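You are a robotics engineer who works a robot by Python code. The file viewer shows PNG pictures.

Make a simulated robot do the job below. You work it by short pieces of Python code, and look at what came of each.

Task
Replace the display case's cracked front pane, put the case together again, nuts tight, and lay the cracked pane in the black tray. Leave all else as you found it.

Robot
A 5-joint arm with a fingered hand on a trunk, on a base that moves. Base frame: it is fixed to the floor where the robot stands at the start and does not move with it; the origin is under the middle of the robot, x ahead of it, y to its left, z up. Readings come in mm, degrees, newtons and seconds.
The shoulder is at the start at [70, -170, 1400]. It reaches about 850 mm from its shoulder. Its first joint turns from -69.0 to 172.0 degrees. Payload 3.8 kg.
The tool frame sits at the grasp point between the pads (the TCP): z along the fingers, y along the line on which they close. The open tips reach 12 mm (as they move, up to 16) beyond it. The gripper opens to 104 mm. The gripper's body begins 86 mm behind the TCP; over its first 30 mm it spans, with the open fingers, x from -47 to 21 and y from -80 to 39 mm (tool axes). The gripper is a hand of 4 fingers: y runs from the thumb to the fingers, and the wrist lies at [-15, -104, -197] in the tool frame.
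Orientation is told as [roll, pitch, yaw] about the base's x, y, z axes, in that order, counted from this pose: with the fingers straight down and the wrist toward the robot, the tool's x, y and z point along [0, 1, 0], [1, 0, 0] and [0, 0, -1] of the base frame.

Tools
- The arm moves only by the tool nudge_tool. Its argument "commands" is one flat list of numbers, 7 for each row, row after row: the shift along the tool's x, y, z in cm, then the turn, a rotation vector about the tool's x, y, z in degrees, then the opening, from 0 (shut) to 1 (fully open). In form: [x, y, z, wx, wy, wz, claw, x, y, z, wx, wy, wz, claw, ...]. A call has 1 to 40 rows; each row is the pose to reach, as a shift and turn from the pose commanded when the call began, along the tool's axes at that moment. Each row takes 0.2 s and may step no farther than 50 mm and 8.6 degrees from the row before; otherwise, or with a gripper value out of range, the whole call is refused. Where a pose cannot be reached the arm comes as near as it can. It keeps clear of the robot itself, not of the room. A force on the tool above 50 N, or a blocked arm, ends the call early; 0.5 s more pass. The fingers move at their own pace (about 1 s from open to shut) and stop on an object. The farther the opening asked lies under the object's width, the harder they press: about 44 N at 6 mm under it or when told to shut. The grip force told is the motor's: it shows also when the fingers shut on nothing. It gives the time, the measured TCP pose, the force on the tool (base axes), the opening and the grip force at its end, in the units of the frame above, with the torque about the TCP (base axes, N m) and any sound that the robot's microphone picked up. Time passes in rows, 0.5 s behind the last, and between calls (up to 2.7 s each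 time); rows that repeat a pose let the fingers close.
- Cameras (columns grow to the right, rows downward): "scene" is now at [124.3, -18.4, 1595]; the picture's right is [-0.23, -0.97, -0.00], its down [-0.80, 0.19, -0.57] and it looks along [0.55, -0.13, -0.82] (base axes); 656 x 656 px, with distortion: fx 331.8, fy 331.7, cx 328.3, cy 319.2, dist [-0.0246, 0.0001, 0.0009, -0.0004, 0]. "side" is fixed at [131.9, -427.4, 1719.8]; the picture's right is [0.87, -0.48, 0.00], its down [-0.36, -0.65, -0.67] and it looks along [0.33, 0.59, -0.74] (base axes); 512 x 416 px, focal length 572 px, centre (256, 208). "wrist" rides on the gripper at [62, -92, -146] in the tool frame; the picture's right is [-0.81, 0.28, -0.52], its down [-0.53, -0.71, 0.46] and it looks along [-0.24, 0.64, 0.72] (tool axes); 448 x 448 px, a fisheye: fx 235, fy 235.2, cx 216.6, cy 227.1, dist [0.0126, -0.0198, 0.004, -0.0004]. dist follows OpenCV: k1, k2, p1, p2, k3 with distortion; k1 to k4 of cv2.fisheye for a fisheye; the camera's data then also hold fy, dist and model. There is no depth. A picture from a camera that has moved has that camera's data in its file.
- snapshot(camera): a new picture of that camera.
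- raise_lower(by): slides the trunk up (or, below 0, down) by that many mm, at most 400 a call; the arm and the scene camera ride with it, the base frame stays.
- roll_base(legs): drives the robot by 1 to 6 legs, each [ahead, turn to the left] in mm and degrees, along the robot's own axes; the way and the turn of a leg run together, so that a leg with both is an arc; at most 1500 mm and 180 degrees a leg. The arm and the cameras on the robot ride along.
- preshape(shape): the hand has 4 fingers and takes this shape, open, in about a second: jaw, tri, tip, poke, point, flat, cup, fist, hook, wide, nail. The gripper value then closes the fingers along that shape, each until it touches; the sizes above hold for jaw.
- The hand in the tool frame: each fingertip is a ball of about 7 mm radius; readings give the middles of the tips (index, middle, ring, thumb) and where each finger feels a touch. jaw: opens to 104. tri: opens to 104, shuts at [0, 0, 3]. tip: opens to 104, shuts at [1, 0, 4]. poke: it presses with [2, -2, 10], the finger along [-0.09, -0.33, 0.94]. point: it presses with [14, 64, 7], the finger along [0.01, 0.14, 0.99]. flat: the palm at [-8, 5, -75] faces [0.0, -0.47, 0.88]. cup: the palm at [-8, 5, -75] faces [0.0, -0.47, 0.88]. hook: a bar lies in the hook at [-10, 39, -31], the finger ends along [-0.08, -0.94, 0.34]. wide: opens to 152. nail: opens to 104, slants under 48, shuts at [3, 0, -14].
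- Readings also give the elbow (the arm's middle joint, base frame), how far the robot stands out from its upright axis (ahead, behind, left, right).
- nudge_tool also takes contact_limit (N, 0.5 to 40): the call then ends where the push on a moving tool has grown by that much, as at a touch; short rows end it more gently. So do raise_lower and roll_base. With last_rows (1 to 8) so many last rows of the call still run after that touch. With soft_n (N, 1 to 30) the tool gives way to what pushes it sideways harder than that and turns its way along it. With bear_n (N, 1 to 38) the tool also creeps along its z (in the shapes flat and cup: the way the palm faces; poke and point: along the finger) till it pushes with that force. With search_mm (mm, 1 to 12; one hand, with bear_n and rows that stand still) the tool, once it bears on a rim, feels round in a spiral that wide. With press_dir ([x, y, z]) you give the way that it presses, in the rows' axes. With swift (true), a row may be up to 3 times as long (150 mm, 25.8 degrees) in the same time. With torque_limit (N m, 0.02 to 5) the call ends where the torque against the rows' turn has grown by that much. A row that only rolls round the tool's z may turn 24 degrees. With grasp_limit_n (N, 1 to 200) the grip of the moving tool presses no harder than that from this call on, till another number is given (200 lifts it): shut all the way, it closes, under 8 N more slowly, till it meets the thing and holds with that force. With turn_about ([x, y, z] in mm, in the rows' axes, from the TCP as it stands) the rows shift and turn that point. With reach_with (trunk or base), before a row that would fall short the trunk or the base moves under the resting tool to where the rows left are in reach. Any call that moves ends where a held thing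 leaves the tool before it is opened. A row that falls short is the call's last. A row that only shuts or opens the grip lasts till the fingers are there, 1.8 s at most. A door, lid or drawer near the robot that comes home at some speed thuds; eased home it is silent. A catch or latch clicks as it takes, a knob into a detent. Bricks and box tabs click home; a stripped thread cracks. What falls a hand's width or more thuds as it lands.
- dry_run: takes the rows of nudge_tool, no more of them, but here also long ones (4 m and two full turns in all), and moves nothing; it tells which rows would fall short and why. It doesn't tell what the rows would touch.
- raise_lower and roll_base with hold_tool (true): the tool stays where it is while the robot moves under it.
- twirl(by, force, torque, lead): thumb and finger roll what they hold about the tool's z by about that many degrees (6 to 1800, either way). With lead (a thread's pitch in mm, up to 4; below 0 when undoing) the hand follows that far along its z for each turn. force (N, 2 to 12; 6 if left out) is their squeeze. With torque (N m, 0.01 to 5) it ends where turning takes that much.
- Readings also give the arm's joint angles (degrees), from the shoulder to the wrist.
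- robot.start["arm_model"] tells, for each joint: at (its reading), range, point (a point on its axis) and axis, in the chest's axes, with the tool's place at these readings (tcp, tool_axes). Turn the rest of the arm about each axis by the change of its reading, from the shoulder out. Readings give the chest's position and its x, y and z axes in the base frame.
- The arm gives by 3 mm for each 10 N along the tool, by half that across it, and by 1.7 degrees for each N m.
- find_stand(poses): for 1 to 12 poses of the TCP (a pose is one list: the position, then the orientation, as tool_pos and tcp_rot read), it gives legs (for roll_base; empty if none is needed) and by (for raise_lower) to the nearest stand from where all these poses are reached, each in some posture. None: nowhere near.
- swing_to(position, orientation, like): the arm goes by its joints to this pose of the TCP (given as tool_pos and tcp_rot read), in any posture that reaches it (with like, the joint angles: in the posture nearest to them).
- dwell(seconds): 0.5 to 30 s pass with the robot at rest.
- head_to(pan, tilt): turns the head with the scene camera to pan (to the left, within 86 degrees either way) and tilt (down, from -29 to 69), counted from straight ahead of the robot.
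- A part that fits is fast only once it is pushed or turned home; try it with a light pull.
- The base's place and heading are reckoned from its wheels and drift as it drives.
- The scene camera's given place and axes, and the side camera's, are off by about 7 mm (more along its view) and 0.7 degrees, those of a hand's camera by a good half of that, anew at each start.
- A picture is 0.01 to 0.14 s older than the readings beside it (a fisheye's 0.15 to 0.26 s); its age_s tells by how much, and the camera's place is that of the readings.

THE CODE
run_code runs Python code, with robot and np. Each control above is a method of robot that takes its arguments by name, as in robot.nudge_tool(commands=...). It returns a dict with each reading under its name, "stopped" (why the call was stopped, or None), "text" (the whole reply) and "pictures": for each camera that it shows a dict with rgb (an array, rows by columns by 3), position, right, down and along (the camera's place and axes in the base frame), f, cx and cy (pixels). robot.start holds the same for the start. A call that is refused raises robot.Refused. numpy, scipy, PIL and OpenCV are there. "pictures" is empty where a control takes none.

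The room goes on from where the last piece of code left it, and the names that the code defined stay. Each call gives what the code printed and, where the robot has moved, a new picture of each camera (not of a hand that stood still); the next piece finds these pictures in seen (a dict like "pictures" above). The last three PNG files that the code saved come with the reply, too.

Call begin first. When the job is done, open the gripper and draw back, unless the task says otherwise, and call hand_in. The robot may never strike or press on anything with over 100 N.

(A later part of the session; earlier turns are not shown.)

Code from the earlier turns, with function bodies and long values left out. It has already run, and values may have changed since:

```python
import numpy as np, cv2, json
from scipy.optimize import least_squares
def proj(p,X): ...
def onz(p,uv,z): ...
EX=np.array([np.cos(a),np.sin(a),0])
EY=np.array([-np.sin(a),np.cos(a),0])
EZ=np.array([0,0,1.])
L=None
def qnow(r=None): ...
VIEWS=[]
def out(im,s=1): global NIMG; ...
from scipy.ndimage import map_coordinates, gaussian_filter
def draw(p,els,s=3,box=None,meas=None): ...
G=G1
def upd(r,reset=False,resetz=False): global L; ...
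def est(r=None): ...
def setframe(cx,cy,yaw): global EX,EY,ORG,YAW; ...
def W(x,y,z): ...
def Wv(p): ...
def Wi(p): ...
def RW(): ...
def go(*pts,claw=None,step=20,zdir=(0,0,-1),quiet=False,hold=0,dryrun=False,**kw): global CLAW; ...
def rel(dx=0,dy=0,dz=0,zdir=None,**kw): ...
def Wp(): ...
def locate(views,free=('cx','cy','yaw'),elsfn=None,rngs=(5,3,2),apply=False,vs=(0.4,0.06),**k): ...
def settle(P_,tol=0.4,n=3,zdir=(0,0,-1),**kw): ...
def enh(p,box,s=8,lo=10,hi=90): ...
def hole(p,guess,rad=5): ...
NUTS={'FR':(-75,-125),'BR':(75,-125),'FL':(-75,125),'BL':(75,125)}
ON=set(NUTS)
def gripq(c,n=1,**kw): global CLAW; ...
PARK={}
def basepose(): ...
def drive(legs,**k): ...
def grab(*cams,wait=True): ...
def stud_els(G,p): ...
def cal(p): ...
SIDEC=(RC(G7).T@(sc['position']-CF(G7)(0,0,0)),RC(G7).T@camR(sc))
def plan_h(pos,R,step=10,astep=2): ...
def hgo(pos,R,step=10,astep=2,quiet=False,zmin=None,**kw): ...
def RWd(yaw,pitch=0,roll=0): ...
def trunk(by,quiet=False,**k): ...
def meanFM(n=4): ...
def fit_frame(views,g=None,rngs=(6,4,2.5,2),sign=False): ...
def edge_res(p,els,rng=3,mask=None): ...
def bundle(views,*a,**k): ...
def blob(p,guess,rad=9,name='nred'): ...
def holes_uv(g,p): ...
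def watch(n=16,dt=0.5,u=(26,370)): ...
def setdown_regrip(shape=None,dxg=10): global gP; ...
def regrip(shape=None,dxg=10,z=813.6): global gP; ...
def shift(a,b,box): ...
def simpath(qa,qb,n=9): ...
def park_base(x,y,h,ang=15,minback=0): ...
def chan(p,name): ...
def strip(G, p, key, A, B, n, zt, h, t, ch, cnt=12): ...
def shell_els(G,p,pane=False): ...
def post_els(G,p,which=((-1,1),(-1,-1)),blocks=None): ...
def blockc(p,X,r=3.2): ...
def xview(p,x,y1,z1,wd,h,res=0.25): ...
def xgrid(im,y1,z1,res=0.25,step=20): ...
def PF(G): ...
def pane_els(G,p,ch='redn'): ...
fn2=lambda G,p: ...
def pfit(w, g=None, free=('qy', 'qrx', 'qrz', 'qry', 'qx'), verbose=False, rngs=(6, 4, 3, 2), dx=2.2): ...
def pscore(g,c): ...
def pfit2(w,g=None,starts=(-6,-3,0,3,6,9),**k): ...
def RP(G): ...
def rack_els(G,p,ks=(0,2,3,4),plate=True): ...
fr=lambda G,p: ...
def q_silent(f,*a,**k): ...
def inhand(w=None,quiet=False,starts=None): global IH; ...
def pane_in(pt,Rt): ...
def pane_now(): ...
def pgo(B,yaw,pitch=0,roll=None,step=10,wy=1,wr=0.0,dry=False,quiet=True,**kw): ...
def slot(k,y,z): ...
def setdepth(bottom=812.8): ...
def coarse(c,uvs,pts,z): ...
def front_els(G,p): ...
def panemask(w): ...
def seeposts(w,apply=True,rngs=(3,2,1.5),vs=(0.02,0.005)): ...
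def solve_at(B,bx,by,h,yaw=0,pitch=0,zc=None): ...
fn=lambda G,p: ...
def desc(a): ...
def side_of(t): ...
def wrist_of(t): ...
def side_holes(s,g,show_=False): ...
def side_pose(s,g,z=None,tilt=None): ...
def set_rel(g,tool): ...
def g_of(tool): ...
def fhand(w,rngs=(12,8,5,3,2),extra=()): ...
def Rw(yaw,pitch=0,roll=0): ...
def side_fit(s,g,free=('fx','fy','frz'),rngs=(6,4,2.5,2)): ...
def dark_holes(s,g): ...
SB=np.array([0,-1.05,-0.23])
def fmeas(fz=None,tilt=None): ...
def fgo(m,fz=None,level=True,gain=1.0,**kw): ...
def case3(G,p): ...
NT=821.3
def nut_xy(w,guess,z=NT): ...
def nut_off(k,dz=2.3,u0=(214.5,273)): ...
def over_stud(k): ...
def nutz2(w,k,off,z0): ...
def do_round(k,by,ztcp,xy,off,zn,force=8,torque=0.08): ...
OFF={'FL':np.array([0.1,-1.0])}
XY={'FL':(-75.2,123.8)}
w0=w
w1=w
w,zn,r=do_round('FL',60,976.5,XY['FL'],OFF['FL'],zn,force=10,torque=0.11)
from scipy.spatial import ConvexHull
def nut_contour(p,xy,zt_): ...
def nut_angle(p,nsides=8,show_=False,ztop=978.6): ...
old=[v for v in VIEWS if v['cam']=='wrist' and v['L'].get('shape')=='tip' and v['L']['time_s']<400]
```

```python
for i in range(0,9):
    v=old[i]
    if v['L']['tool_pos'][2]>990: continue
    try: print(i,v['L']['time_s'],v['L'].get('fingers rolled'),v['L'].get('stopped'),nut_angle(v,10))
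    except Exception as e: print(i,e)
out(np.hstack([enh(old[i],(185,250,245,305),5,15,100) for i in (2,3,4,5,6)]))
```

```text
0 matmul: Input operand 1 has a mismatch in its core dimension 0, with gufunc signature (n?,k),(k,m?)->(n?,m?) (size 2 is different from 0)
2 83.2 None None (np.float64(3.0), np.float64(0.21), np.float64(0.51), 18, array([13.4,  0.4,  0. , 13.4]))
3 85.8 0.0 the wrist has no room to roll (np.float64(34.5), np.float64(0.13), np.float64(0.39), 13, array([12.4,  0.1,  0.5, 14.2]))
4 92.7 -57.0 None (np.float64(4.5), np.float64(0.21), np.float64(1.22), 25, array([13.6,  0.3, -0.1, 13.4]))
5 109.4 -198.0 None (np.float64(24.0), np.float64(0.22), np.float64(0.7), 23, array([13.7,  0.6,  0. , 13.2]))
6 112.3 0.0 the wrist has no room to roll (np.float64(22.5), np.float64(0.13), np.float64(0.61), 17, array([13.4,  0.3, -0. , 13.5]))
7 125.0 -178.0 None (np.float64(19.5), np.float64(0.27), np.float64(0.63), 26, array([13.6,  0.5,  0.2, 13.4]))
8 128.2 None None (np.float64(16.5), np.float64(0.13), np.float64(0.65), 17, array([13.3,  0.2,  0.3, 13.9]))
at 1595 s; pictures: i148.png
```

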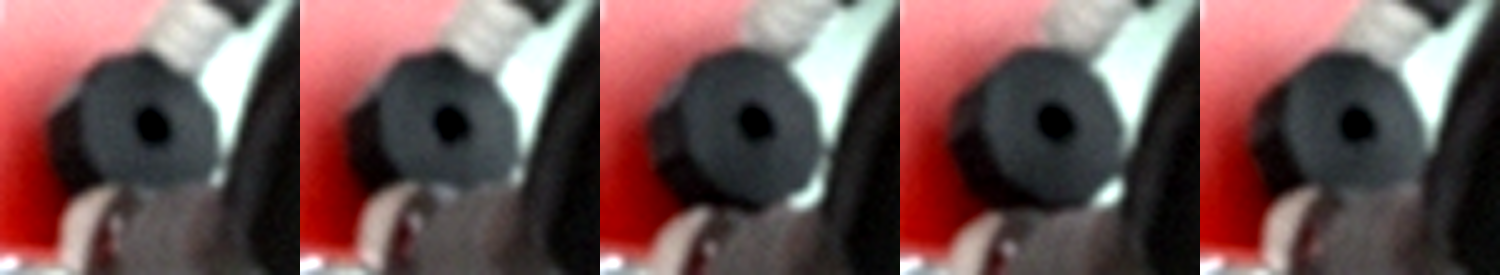

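```python
old=[v for v in VIEWS if v['cam']=='wrist' and v['L'].get('shape')=='tip' and v['L']['time_s']<800]
for i,v in enumerate(old):
    Lx=v['L']
    if i>16 and 970<Lx['tool_pos'][2]<990:
        try: a=nut_angle(v,10)[:4]
        except Exception as e: a=None
        print(i,Lx['time_s'],np.round(Lx['tool_pos']),Lx.get('fingers rolled'),Lx.get('strokes'),Lx.get('stopped'),a)
```

```text
18 215.8 [ 695. -115.  978.] None None None None
19 230.9 [ 694. -114.  976.] -18.0 2 None (np.float64(24.0), np.float64(0.0), np.float64(0.11), 3)
20 254.5 [ 696. -115.  978.] -321.0 10 None None
21 276.3 [ 694. -114.  978.] -317.0 9 None (np.float64(0.0), np.float64(0.01), np.float64(0.12), 4)
22 296.0 [ 695. -114.  979.] -240.0 8 None None
23 313.8 [ 696. -114.  980.] -161.0 5 None (np.float64(0.0), np.float64(0.0), np.float64(0.0), 1)
24 316.8 [ 695. -114.  986.] None None None None
31 345.1 [485.  91. 977.] None None None (np.float64(10.5), np.float64(3.19), np.float64(4.09), 34)
32 369.7 [485.  89. 975.] -320.0 10 None (np.float64(10.5), np.float64(0.51), np.float64(2.34), 44)
33 393.2 [486.  89. 978.] -318.0 10 None (np.float64(15.0), np.float64(0.57), np.float64(1.48), 43)
34 416.9 [486.  90. 979.] -320.0 10 None (np.float64(25.5), np.float64(0.47), np.float64(1.42), 42)
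35 434.9 [485.  90. 980.] -162.0 5 None (np.float64(21.0), np.float64(0.49), np.float64(1.59), 43)
36 437.5 [485.  91. 986.] None None None (np.float64(19.5), np.float64(7.05), np.float64(8.81), 41)
40 463.5 [631. 127. 977.] None None None (np.float64(1.5), np.float64(0.4), np.float64(1.46), 30)
41 488.2 [632. 127. 976.] -321.0 10 None (np.float64(12.0), np.float64(0.31), np.float64(1.4), 29)
42 511.8 [630. 127. 977.] -319.0 10 None (np.float64(15.0), np.float64(0.31), np.float64(1.39), 30)
43 535.5 [632. 128. 980.] -318.0 10 None (np.float64(19.5), np.float64(0.36), np.float64(0.97), 30)
44 553.2 [632. 128. 982.] -160.0 5 None (np.float64(24.0), np.float64(0.41), np.float64(1.05), 30)
45 555.8 [632. 129. 987.] None None None (np.float64(19.5), np.float64(1.85), np.float64(2.62), 25)
at 1595 s; pictures: none, as the robot has not moved
```

```python
w,zn,r=do_round('FL',60,976.5,XY['FL'],OFF['FL'],zn,force=10,torque=0.15); print(nut_angle(w,10)); print(r['text'].split('head pan')[1])
```

```text
rolled 41.0 2 it turns too hard, or the strokes slip, at about 0.04 N m width 48.7 nut (978.21, [-0.1, -0.1]) None
(np.float64(10.5), np.float64(2.57), np.float64(6.65), 7, array([ 12.3,   0.2, -11.2,   3.1]))
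, tilt: [0.0, 55.1]
fingers rolled: 41.0
strokes: 2
stopped: it turns too hard, or the strokes slip, at about 0.04 N m
at 1635 s; pictures: scene, wrist, side
```

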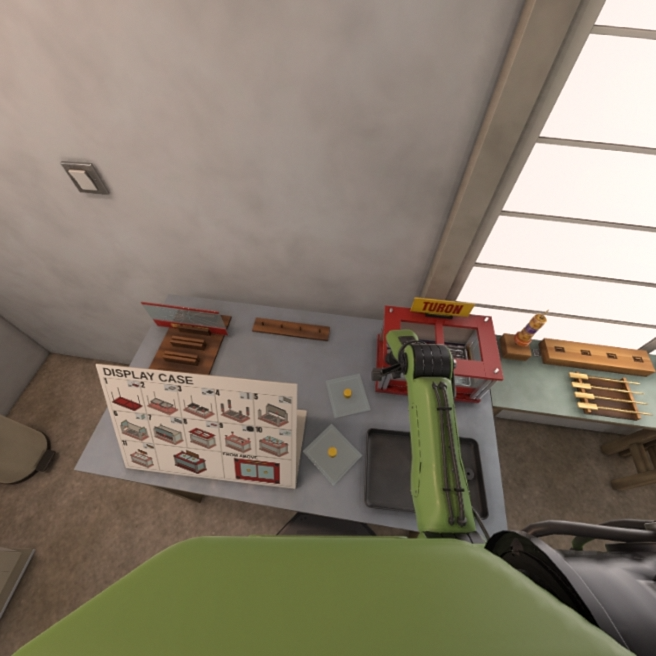

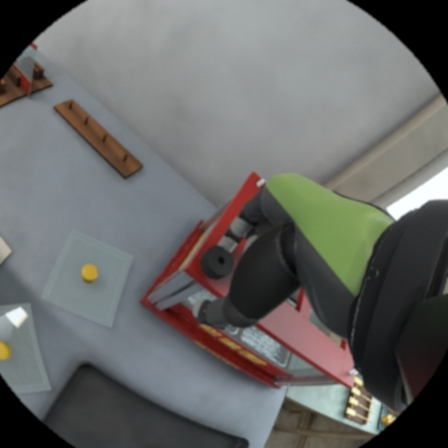

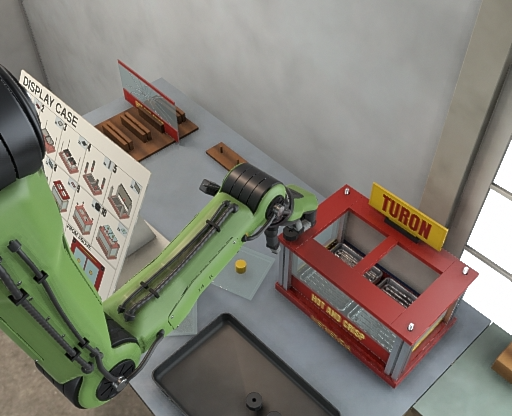

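```python
print(r['text']); print(Wp(),qnow())
s=grab('side')
gs,c=side_fit(s,dict(G,fx=0,fy=0,fz=0,frx=0,fry=0,frz=0)); print([round(gs[k],2) for k in ('fx','fy','frz')])
sref=[v for v in VIEWS if v['cam']=='side' and v['L']['time_s']<1470][-1]
d=np.abs(s['rgb'].astype(int)-sref['rgb']).sum(2)
out(np.hstack([s['rgb'][150:400,260:512],np.repeat(np.clip(d[150:400,260:512]*2,0,255).astype(np.uint8)[...,None],3,2)]),3)
out(enh(w,(130,200,290,360),6,10,160))
```

```text
time_s: 1634.8
tool_pos: [457.4, 77.6, 976.1]
tcp_rot: [-1.6, 0.0, 24.4]
contact_force: [6.7, -0.6, -1.2]
moment: [-0.01, -0.01, -0.07]
width: 48.7
grasp_force: 0.1
shape: tip
fingertips: [[-0.8, 33.9, 4.3], [-9.4, -4.3, -46.6], [-25.3, -6.4, -55.7], [-0.1, -29.8, 3.1]]
touch: [[-1.0, 28.4, 4.5], -, -, -]
joint angles: [0.5, -0.8, 0.0, 102.0, 0.0, -65.4, -4.1]
elbow: [96.4, -76.4, 1142.7]
trunk travel left (down, up): [-934.0, 6.0]
robot x, y, heading: [-57.5, 40.7, 21.3]
stands out: [544.0, 272.0, 309.0, 309.0]
chest position: [-55.7, 40.4, 1481.2]
chest axes: [[0.9328, 0.3604, -0.0012], [-0.3604, 0.9328, 0.0008], [0.0014, -0.0003, 1.0]]
head pan, tilt: [0.0, 55.1]
fingers rolled: 41.0
strokes: 2
stopped: it turns too hard, or the strokes slip, at about 0.04 N m
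[-90.11 122.14 976.76] [  0.5  -0.8 101.9 -65.4  -4.1]
[np.float64(-0.42), np.float64(-0.85), np.float64(-0.36)]
at 1636 s; pictures: scene, wrist, side, i149.png, i150.png
```

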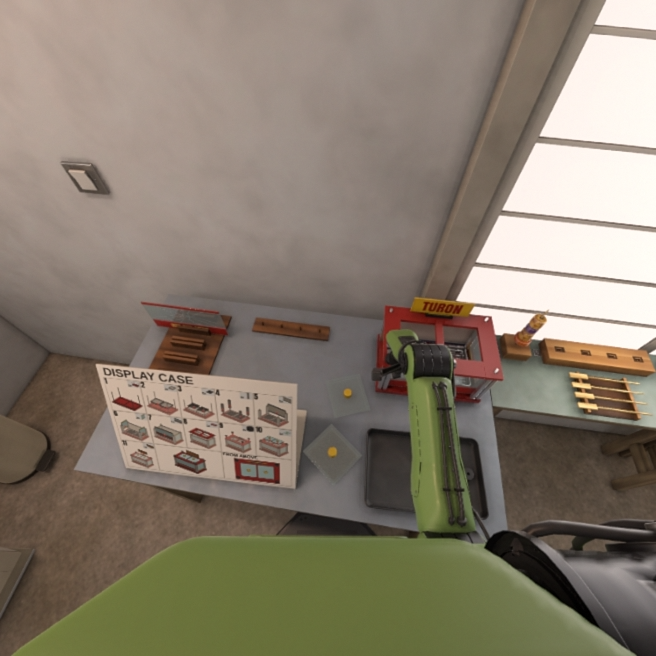

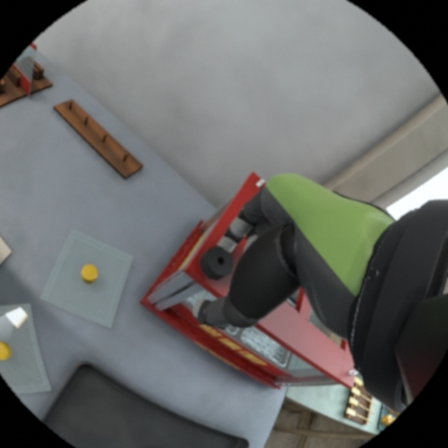

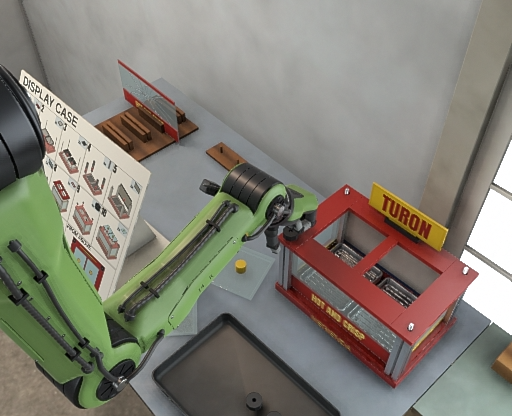

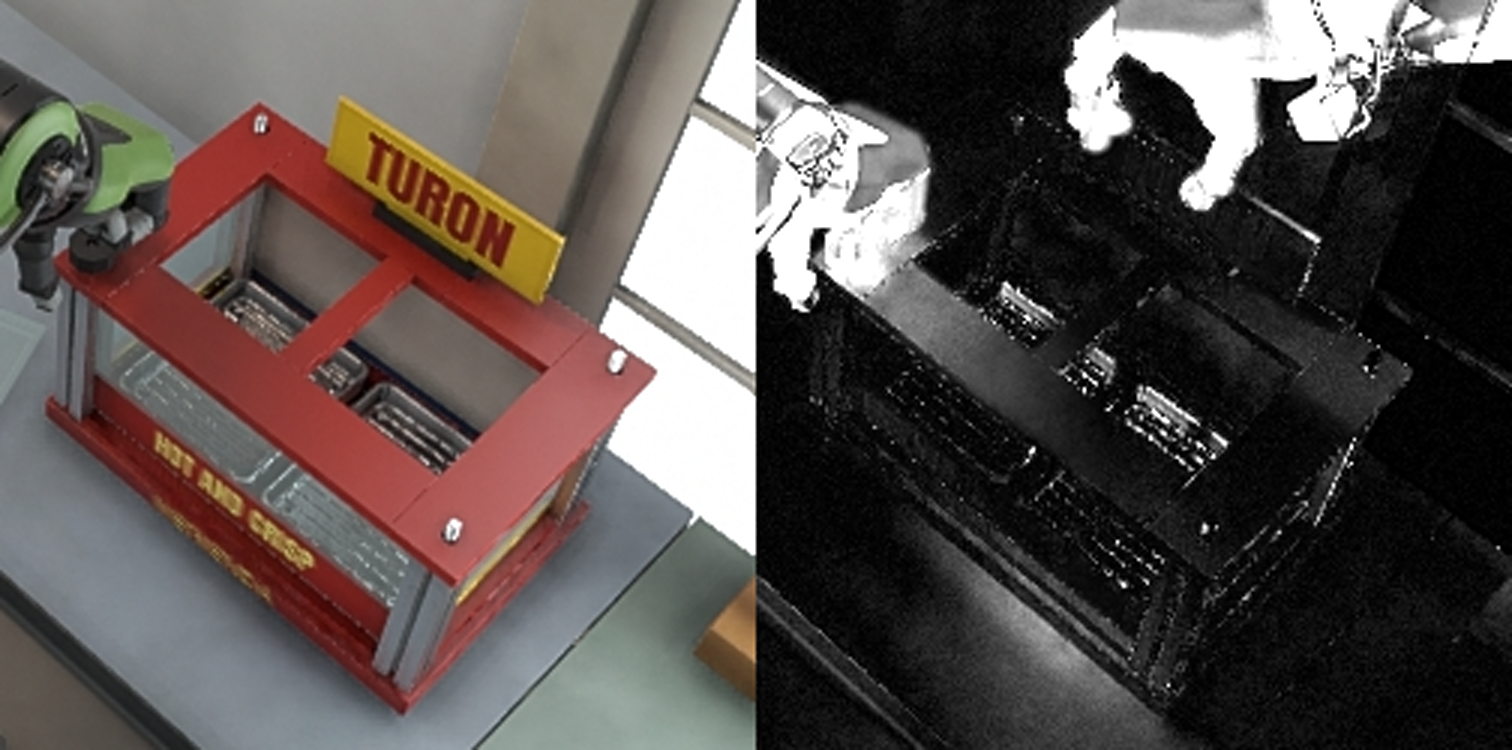

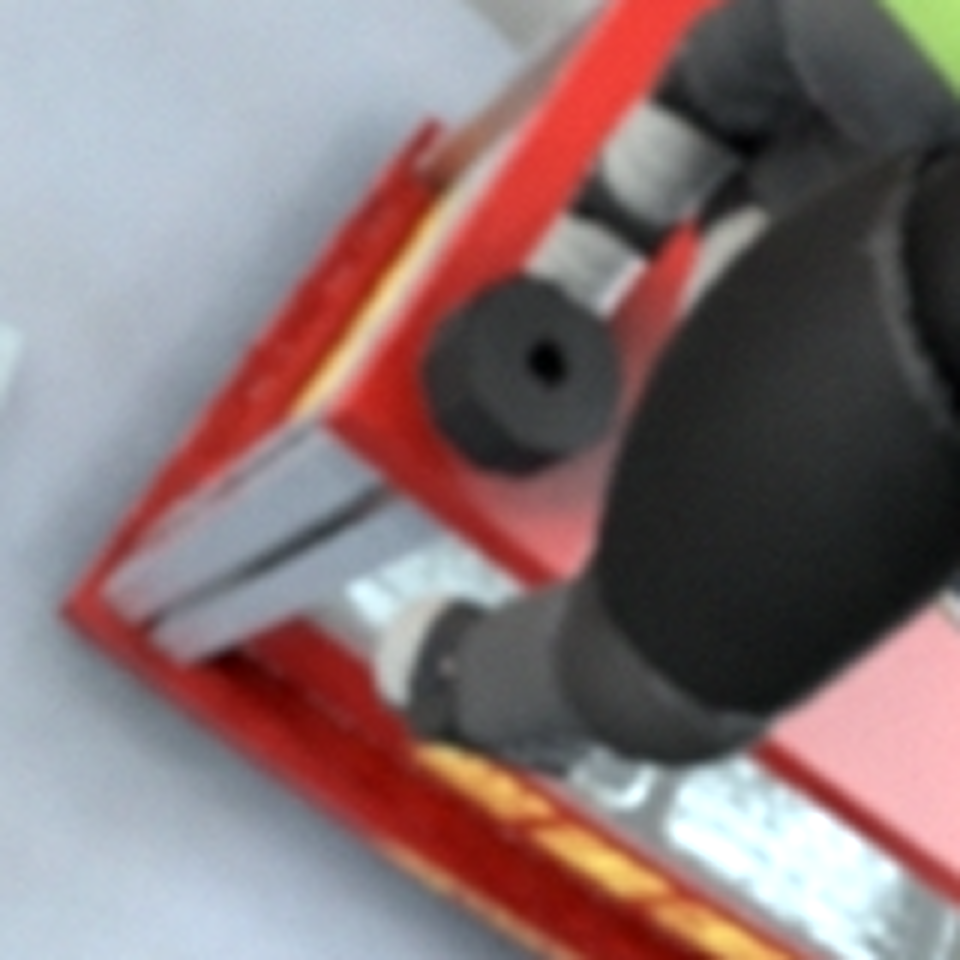

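```python
CLAW=0.47
go(W(-75.2,123.8,976.8),step=5); gripq(0.33)
w=grab('wrist'); print(nut_angle(w,10), nutz2(w,'FL',OFF['FL'],978.3), Wv(L['mean force']))
r=robot.twirl(by=60,force=10,torque=0.11); upd(r); print(r['text'].split('head pan')[1],r['time_s'])
w=grab('wrist'); print(nut_angle(w,10), nutz2(w,'FL',OFF['FL'],978.3),Wp())
```

```text
t 1636.9 W [-78.9 124.8 976.3] rot [-0.1 -0.   7.8] F [-0.3 -0.7 -0.6] M [-0.   -0.01  0.02] w 45.9 g 0.0 q [2.5, -0.7, 99.4, -64.9, -1.4] zc 1481.2   
(np.float64(7.5), np.float64(0.69), np.float64(1.93), 45, array([13.5, -0.1, -0.4, 12.8])) (978.27, [-0.2, -0.3]) [ 0.12  0.3  -0.08]
, tilt: [0.0, 55.1]
fingers rolled: 42.0
strokes: 2
stopped: it turns too hard, or the strokes slip, at about 0.06 N m 1673.2
(np.float64(18.0), np.float64(1.05), np.float64(1.67), 4, array([16.4,  0.5,  0.2, 14. ])) (986.4, [-2.2, -4.0]) [-83.16 137.86 976.99]
at 1674 s; pictures: scene, wrist, side
```

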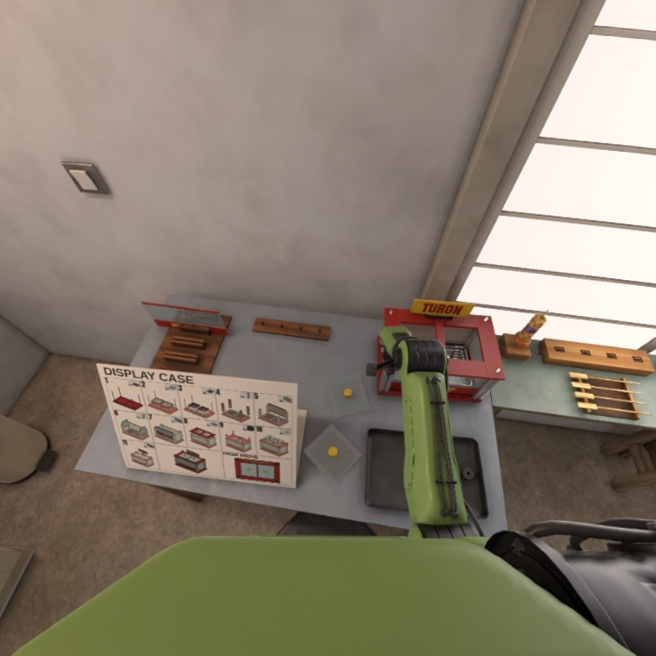

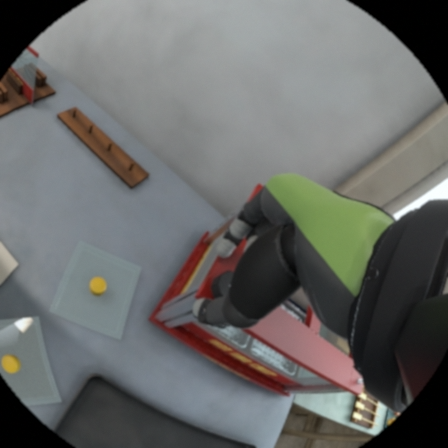

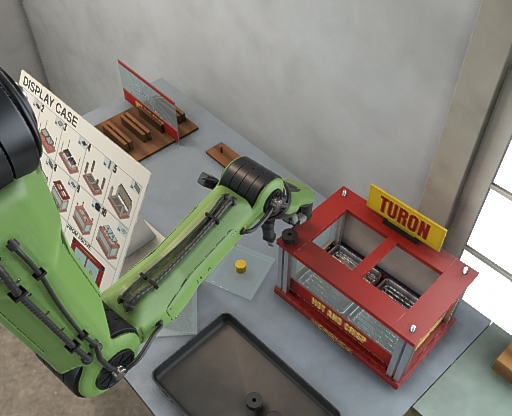

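```python
print(r['text'])
CLAW=0.42
rel(dz=45,zdir=None,step=10,quiet=True); go(W(-75,110,1040),quiet=True)
w,s=grab('wrist','side')
gs,c=side_fit(s,dict(G,fx=0,fy=0,fz=0,frx=0,fry=0,frz=0),rngs=(8,6,4,2.5,2)); print('side',np.round([gs[k] for k in ('fx','fy','frz')]-SB,2))
ON.add('FL')
G_,cs=locate([w],elsfn=case3,rngs=(7,5,3,2),apply=False)
d=np.abs(s['rgb'].astype(int)-sref['rgb']).sum(2)
out(np.hstack([s['rgb'][150:400,260:512],np.repeat(np.clip(d[150:400,260:512]*2,0,255).astype(np.uint8)[...,None],3,2)]),3)
out(draw(cs[-1],case3(G_,cs[-1]),3,(0,100,380,448)))
```

```text
time_s: 1673.2
tool_pos: [456.5, 94.8, 976.4]
tcp_rot: [-0.2, 0.0, 24.8]
contact_force: [0.5, 0.1, -0.3]
moment: [0.04, 0.03, 0.01]
width: 44.1
grasp_force: 0.1
shape: tip
fingertips: [[0.1, 28.3, 3.6], [-8.3, -3.9, -47.2], [-24.9, -6.9, -56.1], [0.6, -29.4, 2.9]]
joint angles: [2.0, -2.4, 0.0, 99.9, 0.0, -65.0, -4.4]
elbow: [103.7, -66.1, 1143.3]
trunk travel left (down, up): [-934.0, 6.0]
robot x, y, heading: [-57.6, 40.7, 21.3]
stands out: [550.0, 272.0, 309.0, 309.0]
chest position: [-56.8, 41.0, 1481.2]
chest axes: [[0.9327, 0.3606, 0.0], [-0.3606, 0.9327, 0.0002], [0.0001, -0.0001, 1.0]]
head pan, tilt: [0.0, 55.1]
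fingers rolled: 42.0
strokes: 2
stopped: it turns too hard, or the strokes slip, at about 0.06 N m
side [-3.7  -1.44  1.52]
{'cx': '570.98±0.55', 'cy': '-20.63±0.55', 'yaw': '16.40±0.12'}
n,med [(95, 0.18)]
shift in case frame [-3.19 -1.66] dyaw 1.86
at 1677 s; pictures: scene, wrist, side, i151.png, i152.png
```

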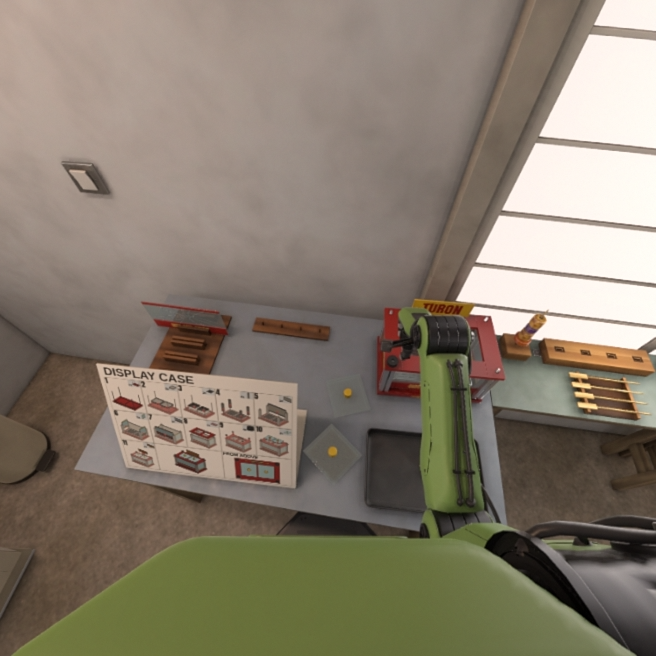

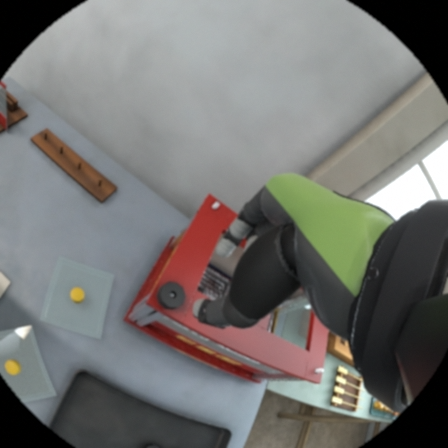

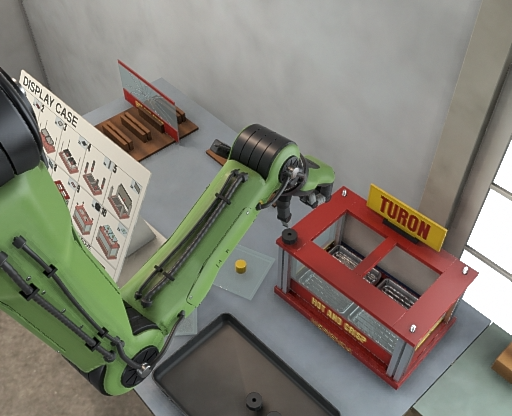

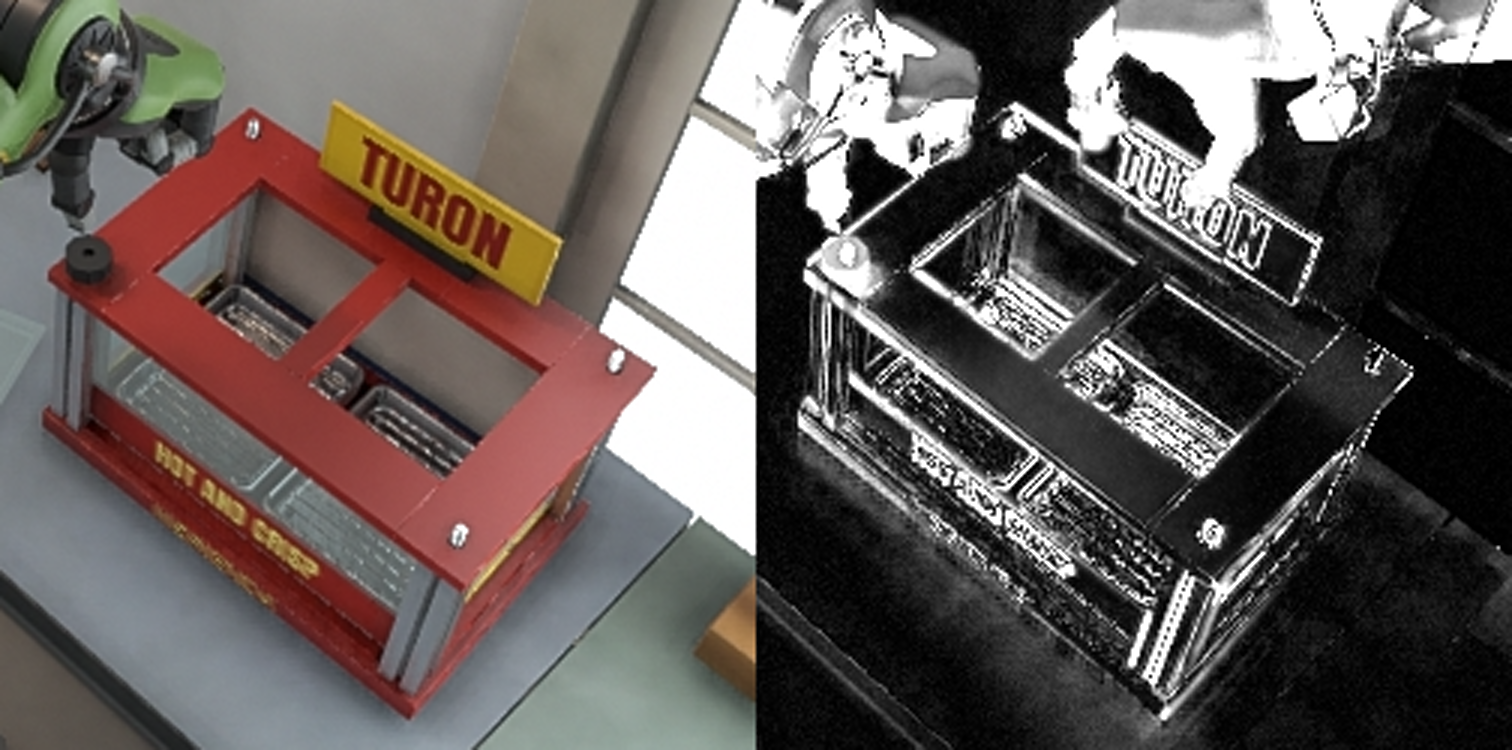

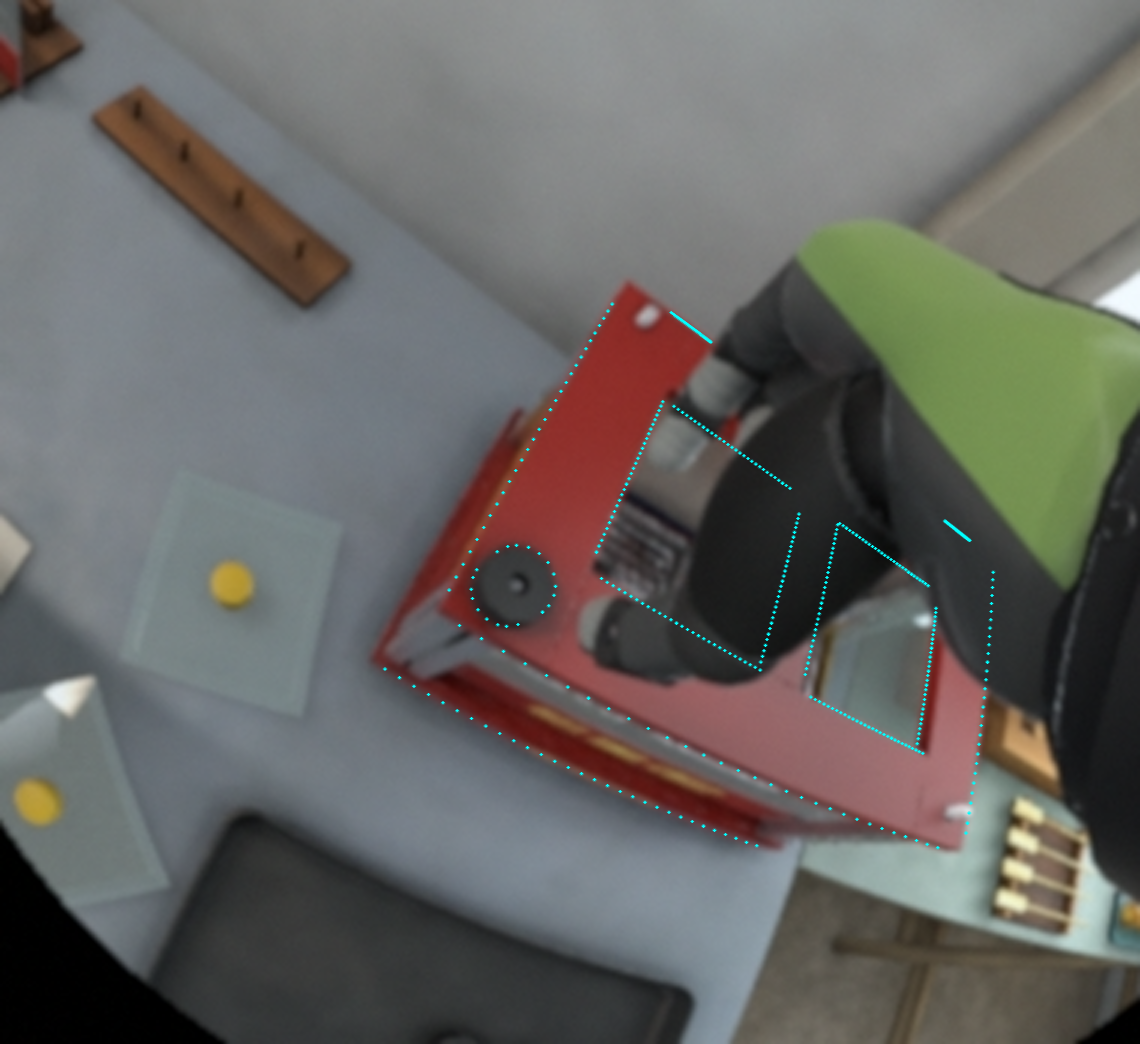

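```python
vs=[w]
for P_ in [(-20,60,1040),(-75,125,1010)]:
    go(W(*P_),quiet=True); vs.append(grab('wrist'))
oldW=(ORG.copy(),RW().copy())
G.update(cx=G_['cx'],cy=G_['cy'],yaw=G_['yaw']); setframe(G['cx'],G['cy'],G['yaw'])
G_,cs=locate(vs,elsfn=case3,rngs=(4,3,2),apply=True)
Rn=RW().T@oldW[1]; tn=Wi(oldW[0])
O2N=lambda p: (Rn@np.r_[p,0][:3]+tn)[:len(p)]
print(tn,np.degrees(np.arctan2(Rn[1,0],Rn[0,0])))
SIDEC=(O2N(SIDEC[0]),Rn@SIDEC[1])
for k in PARK: PARK[k]=(O2N(PARK[k][0]),)
print(PARK, basepose())
def centre_on_nut(k,z=976.6,zt_=978.3):
    x,y=NUTS[k]
    if Wp()[2]>990:
        go(W(x,y,992),quiet=True,claw=0.38); go(W(x,y,z+2),step=4,quiet=True,contact_limit=3); assert not L['stopped']
    else: gripq(0.36)
    for i in range(3):
        w=grab('wrist'); c=cal(w); uv=hole(c,proj(c,W(x,y,zt_)),7); uv=hole(c,uv,5); X=onz(c,uv,zt_)
        tgt=X-0.4*est()[1][:,0]; tgt[2]=z; d=tgt-est()[0]
        if np.abs(d).max()<0.6: break
        go(tgt,quiet=True,contact_limit=3)
    print('  centred',Wp().round(1),'left',Wv(d).round(1)); return w
def snug(k,by=70,force=10):
    w=centre_on_nut(k); a0=nut_angle(w,10)[:4]; gripq(0.31); t0=L['time_s']
    r=robot.twirl(by=by,force=force); upd(r)
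    w=grab('wrist'); a1=nut_angle(w,10)[:4]
    print('  rolled',r.get('fingers rolled'),r.get('strokes'),r['stopped'],r.get('sound'),'t',round(r['time_s']-t0,1),'angle',a0,'->',a1,'TCP',Wp().round(1)); return w,r
w,r=snug('FL',force=8)
```

```text
{'cx': '570.66±0.31', 'cy': '-20.52±0.31', 'yaw': '16.30±0.07'}
n,med [(95, 0.21), (88, 0.23), (93, 0.2)]
shift in case frame [-0.27  0.19] dyaw -0.1
[3.51 1.36 0.  ] -1.7620735495142692
{'FR': (array([-279.3 ,  -75.71,  818.83]),), 'BR': (array([-276.36,  -32.29,  819.01]),), 'FL': (array([-275.49,   60.56,  819.01]),), 'BL': (array([-276.11,   13.53,  820.17]),)} (array([-584.5,  234.4]), np.float64(4.84), np.float64(1481.2))
  centred [-76.1 124.3 976.9] left [0.1 0.6 1.2]
  rolled 45.0 2 it turns too hard, or the strokes slip, at about 0.26 N m None t 7.2 angle (np.float64(6.0), np.float64(0.69), np.float64(2.02), 57) -> (np.float64(7.5), np.float64(0.7), np.float64(1.67), 47) TCP [-75.7 124.1 976.8]
at 1694 s; pictures: scene, wrist, side
```

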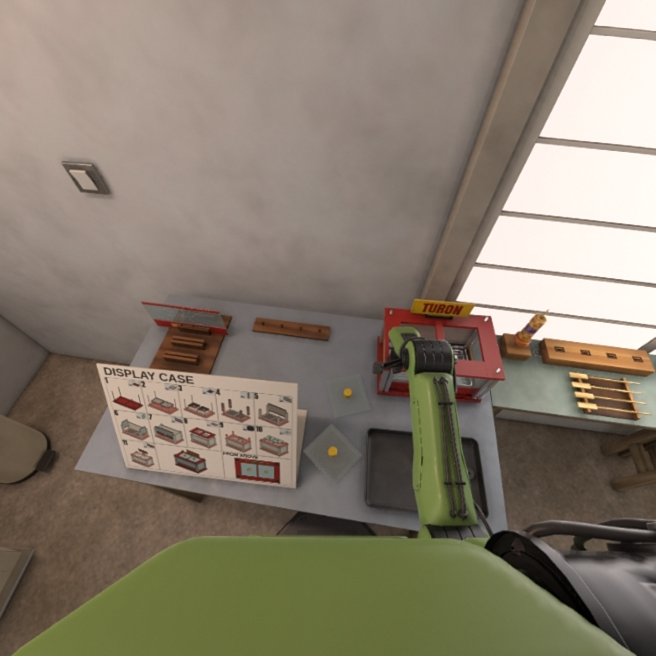

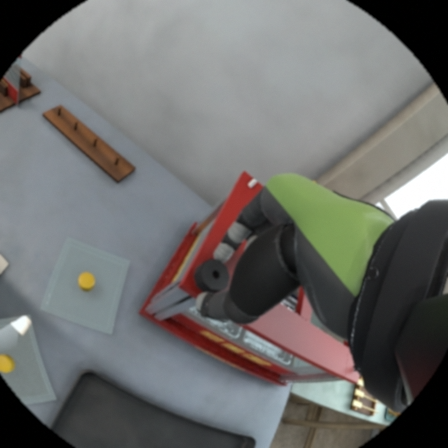

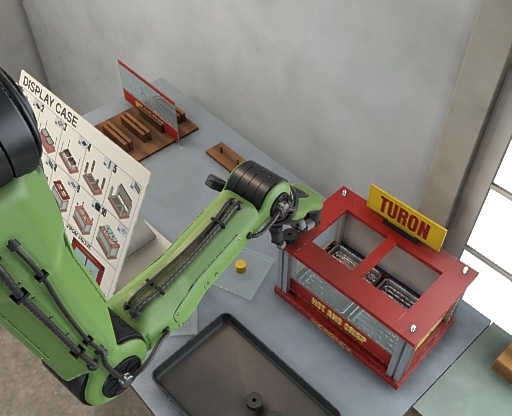

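```python
def pick_nut(k,guess_off=(2,-5)):
    P=Wp(); gripq(0.40); x,y=PARK[k][0][:2]+guess_off
    go(W(P[0],P[1],1010),W(min(P[0],-20),P[1],1015),W(-200,(P[1]+y)/2,1010),W(x,y,950),W(x,y,860),step=20,quiet=True)
    w=grab('wrist'); n1,c1,u1=nut_xy(w,(x,y)); assert np.linalg.norm(n1-[x,y])<9,(n1,x,y)
    go(W(n1[0],n1[1],836),step=10,quiet=True,contact_limit=3.5); assert not L['stopped']
    w=grab('wrist'); n2,c2,u2=nut_xy(w,n1)
    go(W(n2[0],n2[1],819.2),step=4,contact_limit=3.5,quiet=True); assert not L['stopped']
    settle(W(n2[0],n2[1],819.2),tol=0.6,n=2,contact_limit=3.5)
    w=grab('wrist'); n3,c3,u3=nut_xy(w,n2); dz=NT-w['tool'][0][2]; print('  nut at',n1,n2,n3,'dz',round(dz,1))
    gripq(0.31); gripq(0.0,n=2,grasp_limit_n=8); print('  ',L['width'],L['grasp_force'],L['fingertips'][0],L['fingertips'][3])
    rel(dz=30,step=8,quiet=True)
    w2=grab('wrist'); print('  in hand',L['width'],hole(cal(w2),u3,5).round(1)); assert L['width']>15
    return w2,dz
def over_stud(k,dz=2.3,bias=(0.2,-0.6)):
    x,y=NUTS[k]; P=Wp()
    go(W(P[0],P[1],1012),W(-100,y,1012),W(x,y,1012),W(x,y,997),step=20,quiet=True)
    for i in range(4):
        e,w=nut_off(k,dz); e=e-bias
        if np.abs(e).max()<0.55: break
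        go(est()[0]-e[0]*EX-e[1]*EY+(995-Wp()[2])*EZ,quiet=True,contact_limit=3.5)
    return e,w
w2,dzn=pick_nut('BL')
e,w=over_stud('BL',dzn)
out(np.hstack([enh(p,(130,200,290,360),4,10,160) for p in (w2,w)]))
```

```text
at [-275.5   11.5  819.1] [ 0.1 -0.1 -4.2]
  nut at [-275.73   10.99] [-275.41   11.21] [-275.63   11.42] dz 2.1
   20.8 6.0 [0.8, 17.7, 4.2] [0.1, -19.9, 3.2]
  in hand 21.0 [214.1 273.7]
  nut off [0.43 0.53] robot-only [0.39 0.24] uv [213.7 273.5] TCP [ 75.4 123.9 995.9] D [-0.59  0.14  0.48  0.    0.   -0.01]
  nut off [-0.01 -0.84] robot-only [-0.31 -1.11] uv [213.7 273.5] TCP [ 75.  123.  994.5] D [-0.17 -0.41  0.06  0.    0.03 -0.02]
at 1717 s; pictures: scene, wrist, side, i153.png
```

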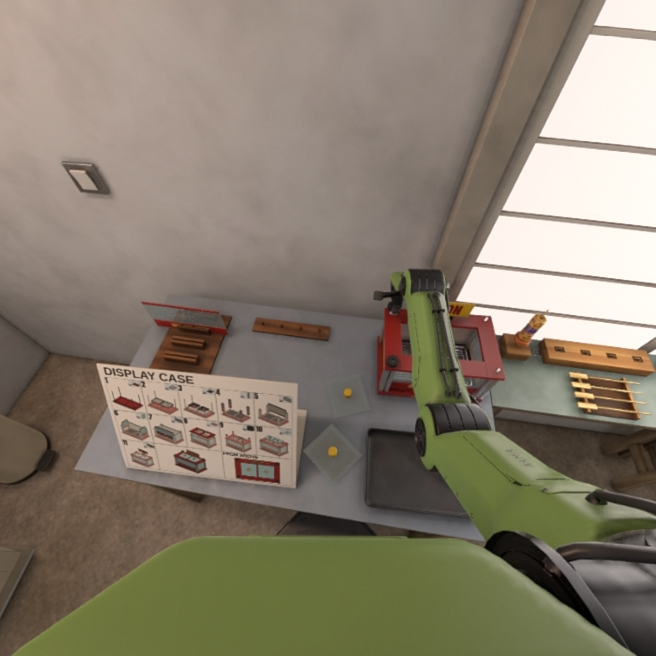

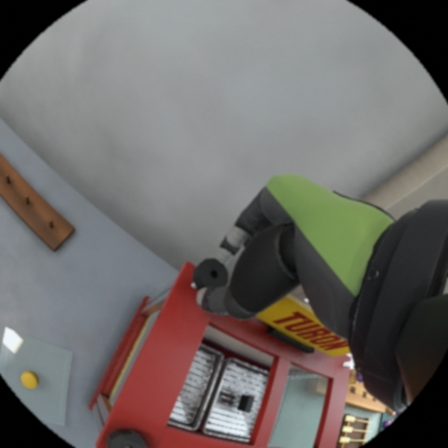

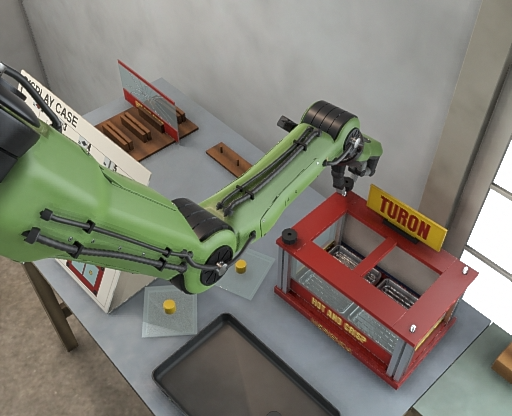

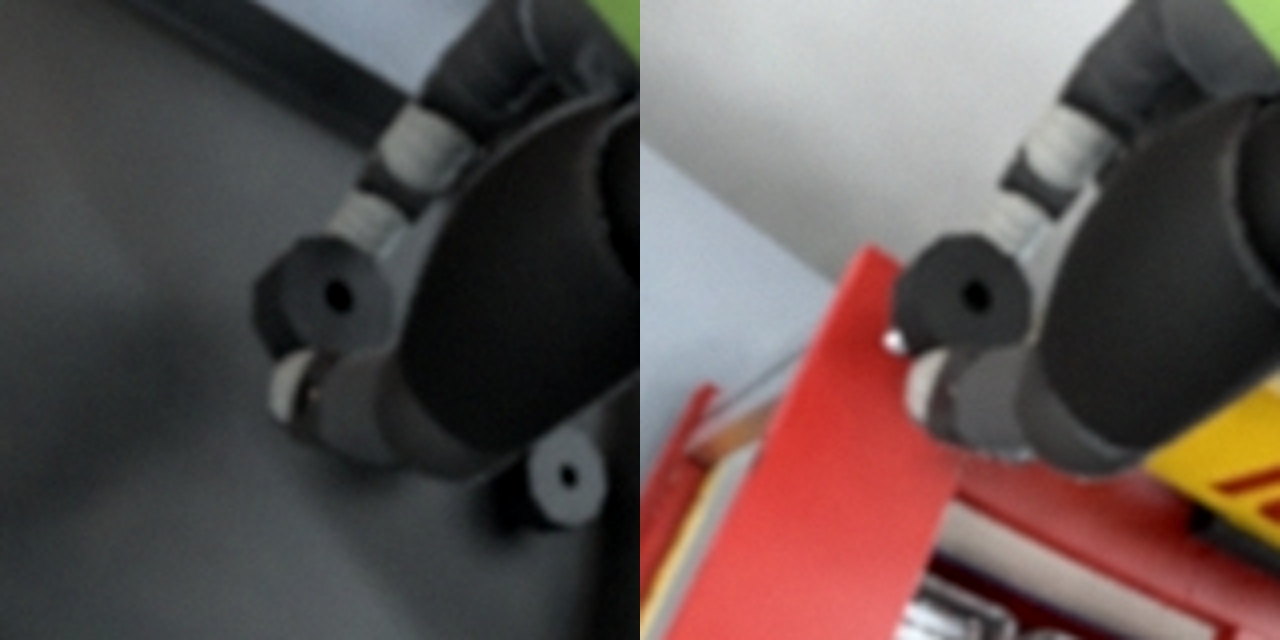

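```python
def seat_nut(k,dz=2.3):
    rel(dz=979.5-Wp()[2],step=1.2,contact_limit=3)
    e,w=nut_off(k,dz); F=Wv(L['mean force']); print('  F',F.round(1)); return e,w,F
def screw(k,e,zn=982.6,maxr=7):
    tot=0; xy=Wp()[:2].copy()
    for i in range(maxr):
        gripq(0.33)
        w=grab('wrist'); c=cal(w); uv=hole(c,proj(c,W(*(np.array(NUTS[k])+e),zn)),7); uv=hole(c,uv,5); X=onz(c,uv,zn)
        tgt=X-0.3*est()[1][:,0]; tgt[2]=max(976.5,zn-2.6)
        if np.abs(tgt-est()[0]).max()>0.6: go(tgt,quiet=True)
        gripq(0.31); r=robot.twirl(by=320,force=8); upd(r); tot+=r.get('fingers rolled',0)
        w=grab('wrist'); z=nutz2(w,k,e,zn); print('rolled',r.get('fingers rolled'),'total',tot,r['stopped'],r.get('sound'),'nut',z,'TCP',Wp().round(1))
        if r['stopped'] or not (zn-3<z[0]<zn+1): break
        zn=z[0]
    return w,r
e,w,F=seat_nut('BL',dzn)
if Wp()[2]<982: w,r=screw('BL',e,Wp()[2]+dzn)
out(enh(w,(130,200,290,360),5,10,160))
```

```text
t 1719.7 W [ 74.5 122.9 979.6] rot [0.  0.1 3. ] F [ 0.6  0.9 -1. ] M [-0.   -0.01  0.01] w 23.1 g 6.8 q [28.5, 1.1, 63.4, -55.0, 1.7] zc 1481.1   
  nut off [ 0.15 -0.35] robot-only [-0.75 -0.3 ] uv [213.2 273. ] TCP [ 74.5 122.8 979.7] D [ 0.2  -0.56  0.61  0.01  0.03 -0.02]
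  F [ 0.3  1.2 -0.4]
rolled 323.0 total 323.0 None None nut (980.48, [0.0, 0.0]) TCP [ 74.4 123.7 979. ]
rolled 322.0 total 645.0 None None nut (979.64, [0.1, 0.1]) TCP [ 74.9 124.2 977.5]
rolled 325.0 total 970.0 None None nut (977.94, [0.1, 0.1]) TCP [ 74.9 124.2 977.5]
rolled 211.0 total 1181.0 it turns too hard, or the strokes slip, at about 0.21 N m None nut (977.92, [0.2, 0.4]) TCP [ 74.4 124.7 977. ]
at 1810 s; pictures: scene, wrist, side, i154.png
```

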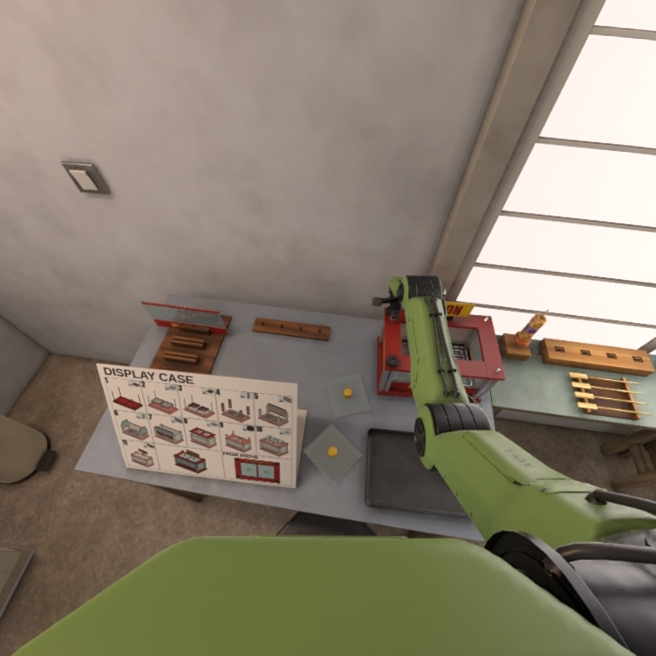

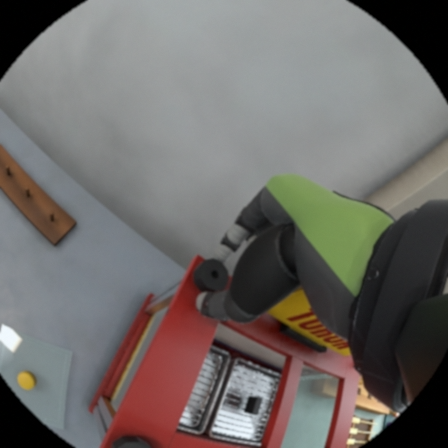

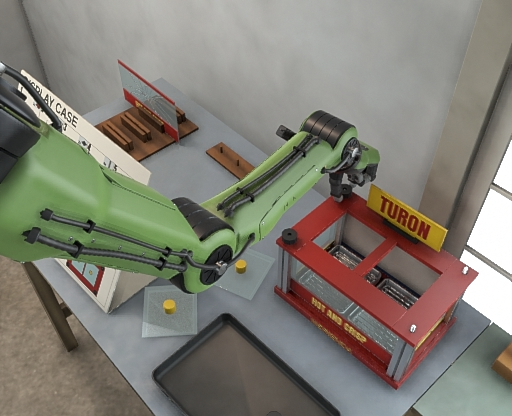

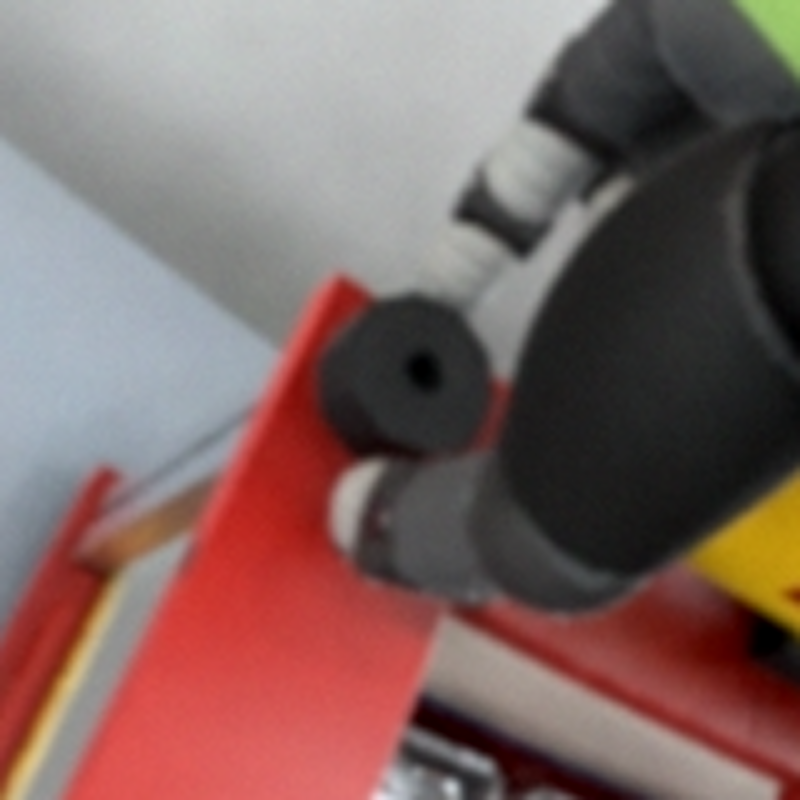

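```python
w,r=snug('BL',force=10); ON.add('BL')
gripq(0.40); rel(dz=40,step=10,quiet=True); go(W(-20,125,1030),W(-100,110,1080),quiet=True)
drive([[0,-15-basepose()[1]]])
vs=[]
for P_ in [(-100,-60,1070),(-30,-90,1060),(-75,-125,1015)]:
    go(W(*P_),quiet=True); vs.append(grab('wrist'))
G_,cs=locate(vs,elsfn=case3,rngs=(7,5,3,2),apply=True); print(basepose())
out(draw(cs[-1],case3(G,cs[-1])+stud_els(G,cs[-1]),3,(0,100,330,448)))
```

```text
centred [ 74.4 124.8 977. ] left [-0.1  0.4 -0.4]
  rolled 46.0 2 it turns too hard, or the strokes slip, at about 0.23 N m None t 7.2 angle (np.float64(28.5), np.float64(0.78), np.float64(1.92), 42) -> (np.float64(28.5), np.float64(0.66), np.float64(1.8), 39) TCP [ 74.4 124.8 977. ]
t 1826.2 W [-171.6  -47.3 1078.6] rot [  0.   -0.2 -17.6] F [-0.1 -0.2  1. ] M [ 0.02 -0.01 -0.04] w 39.7 g 0.0 q [2.4, 1.8, 121.2, -86.5, 3.1] zc 1481.2   
   base (array([-585.3,  235.3]), np.float64(-15.04), np.float64(1481.2))
{'cx': '570.18±0.30', 'cy': '-22.12±0.30', 'yaw': '16.26±0.07'}
n,med [(169, 0.22), (113, 0.21), (122, 0.22)]
shift in case frame [-0.91 -1.4 ] dyaw -0.04
(array([-584.1,  235.4]), np.float64(-14.99), np.float64(1481.6))
at 1831 s; pictures: scene, wrist, side, i155.png
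```

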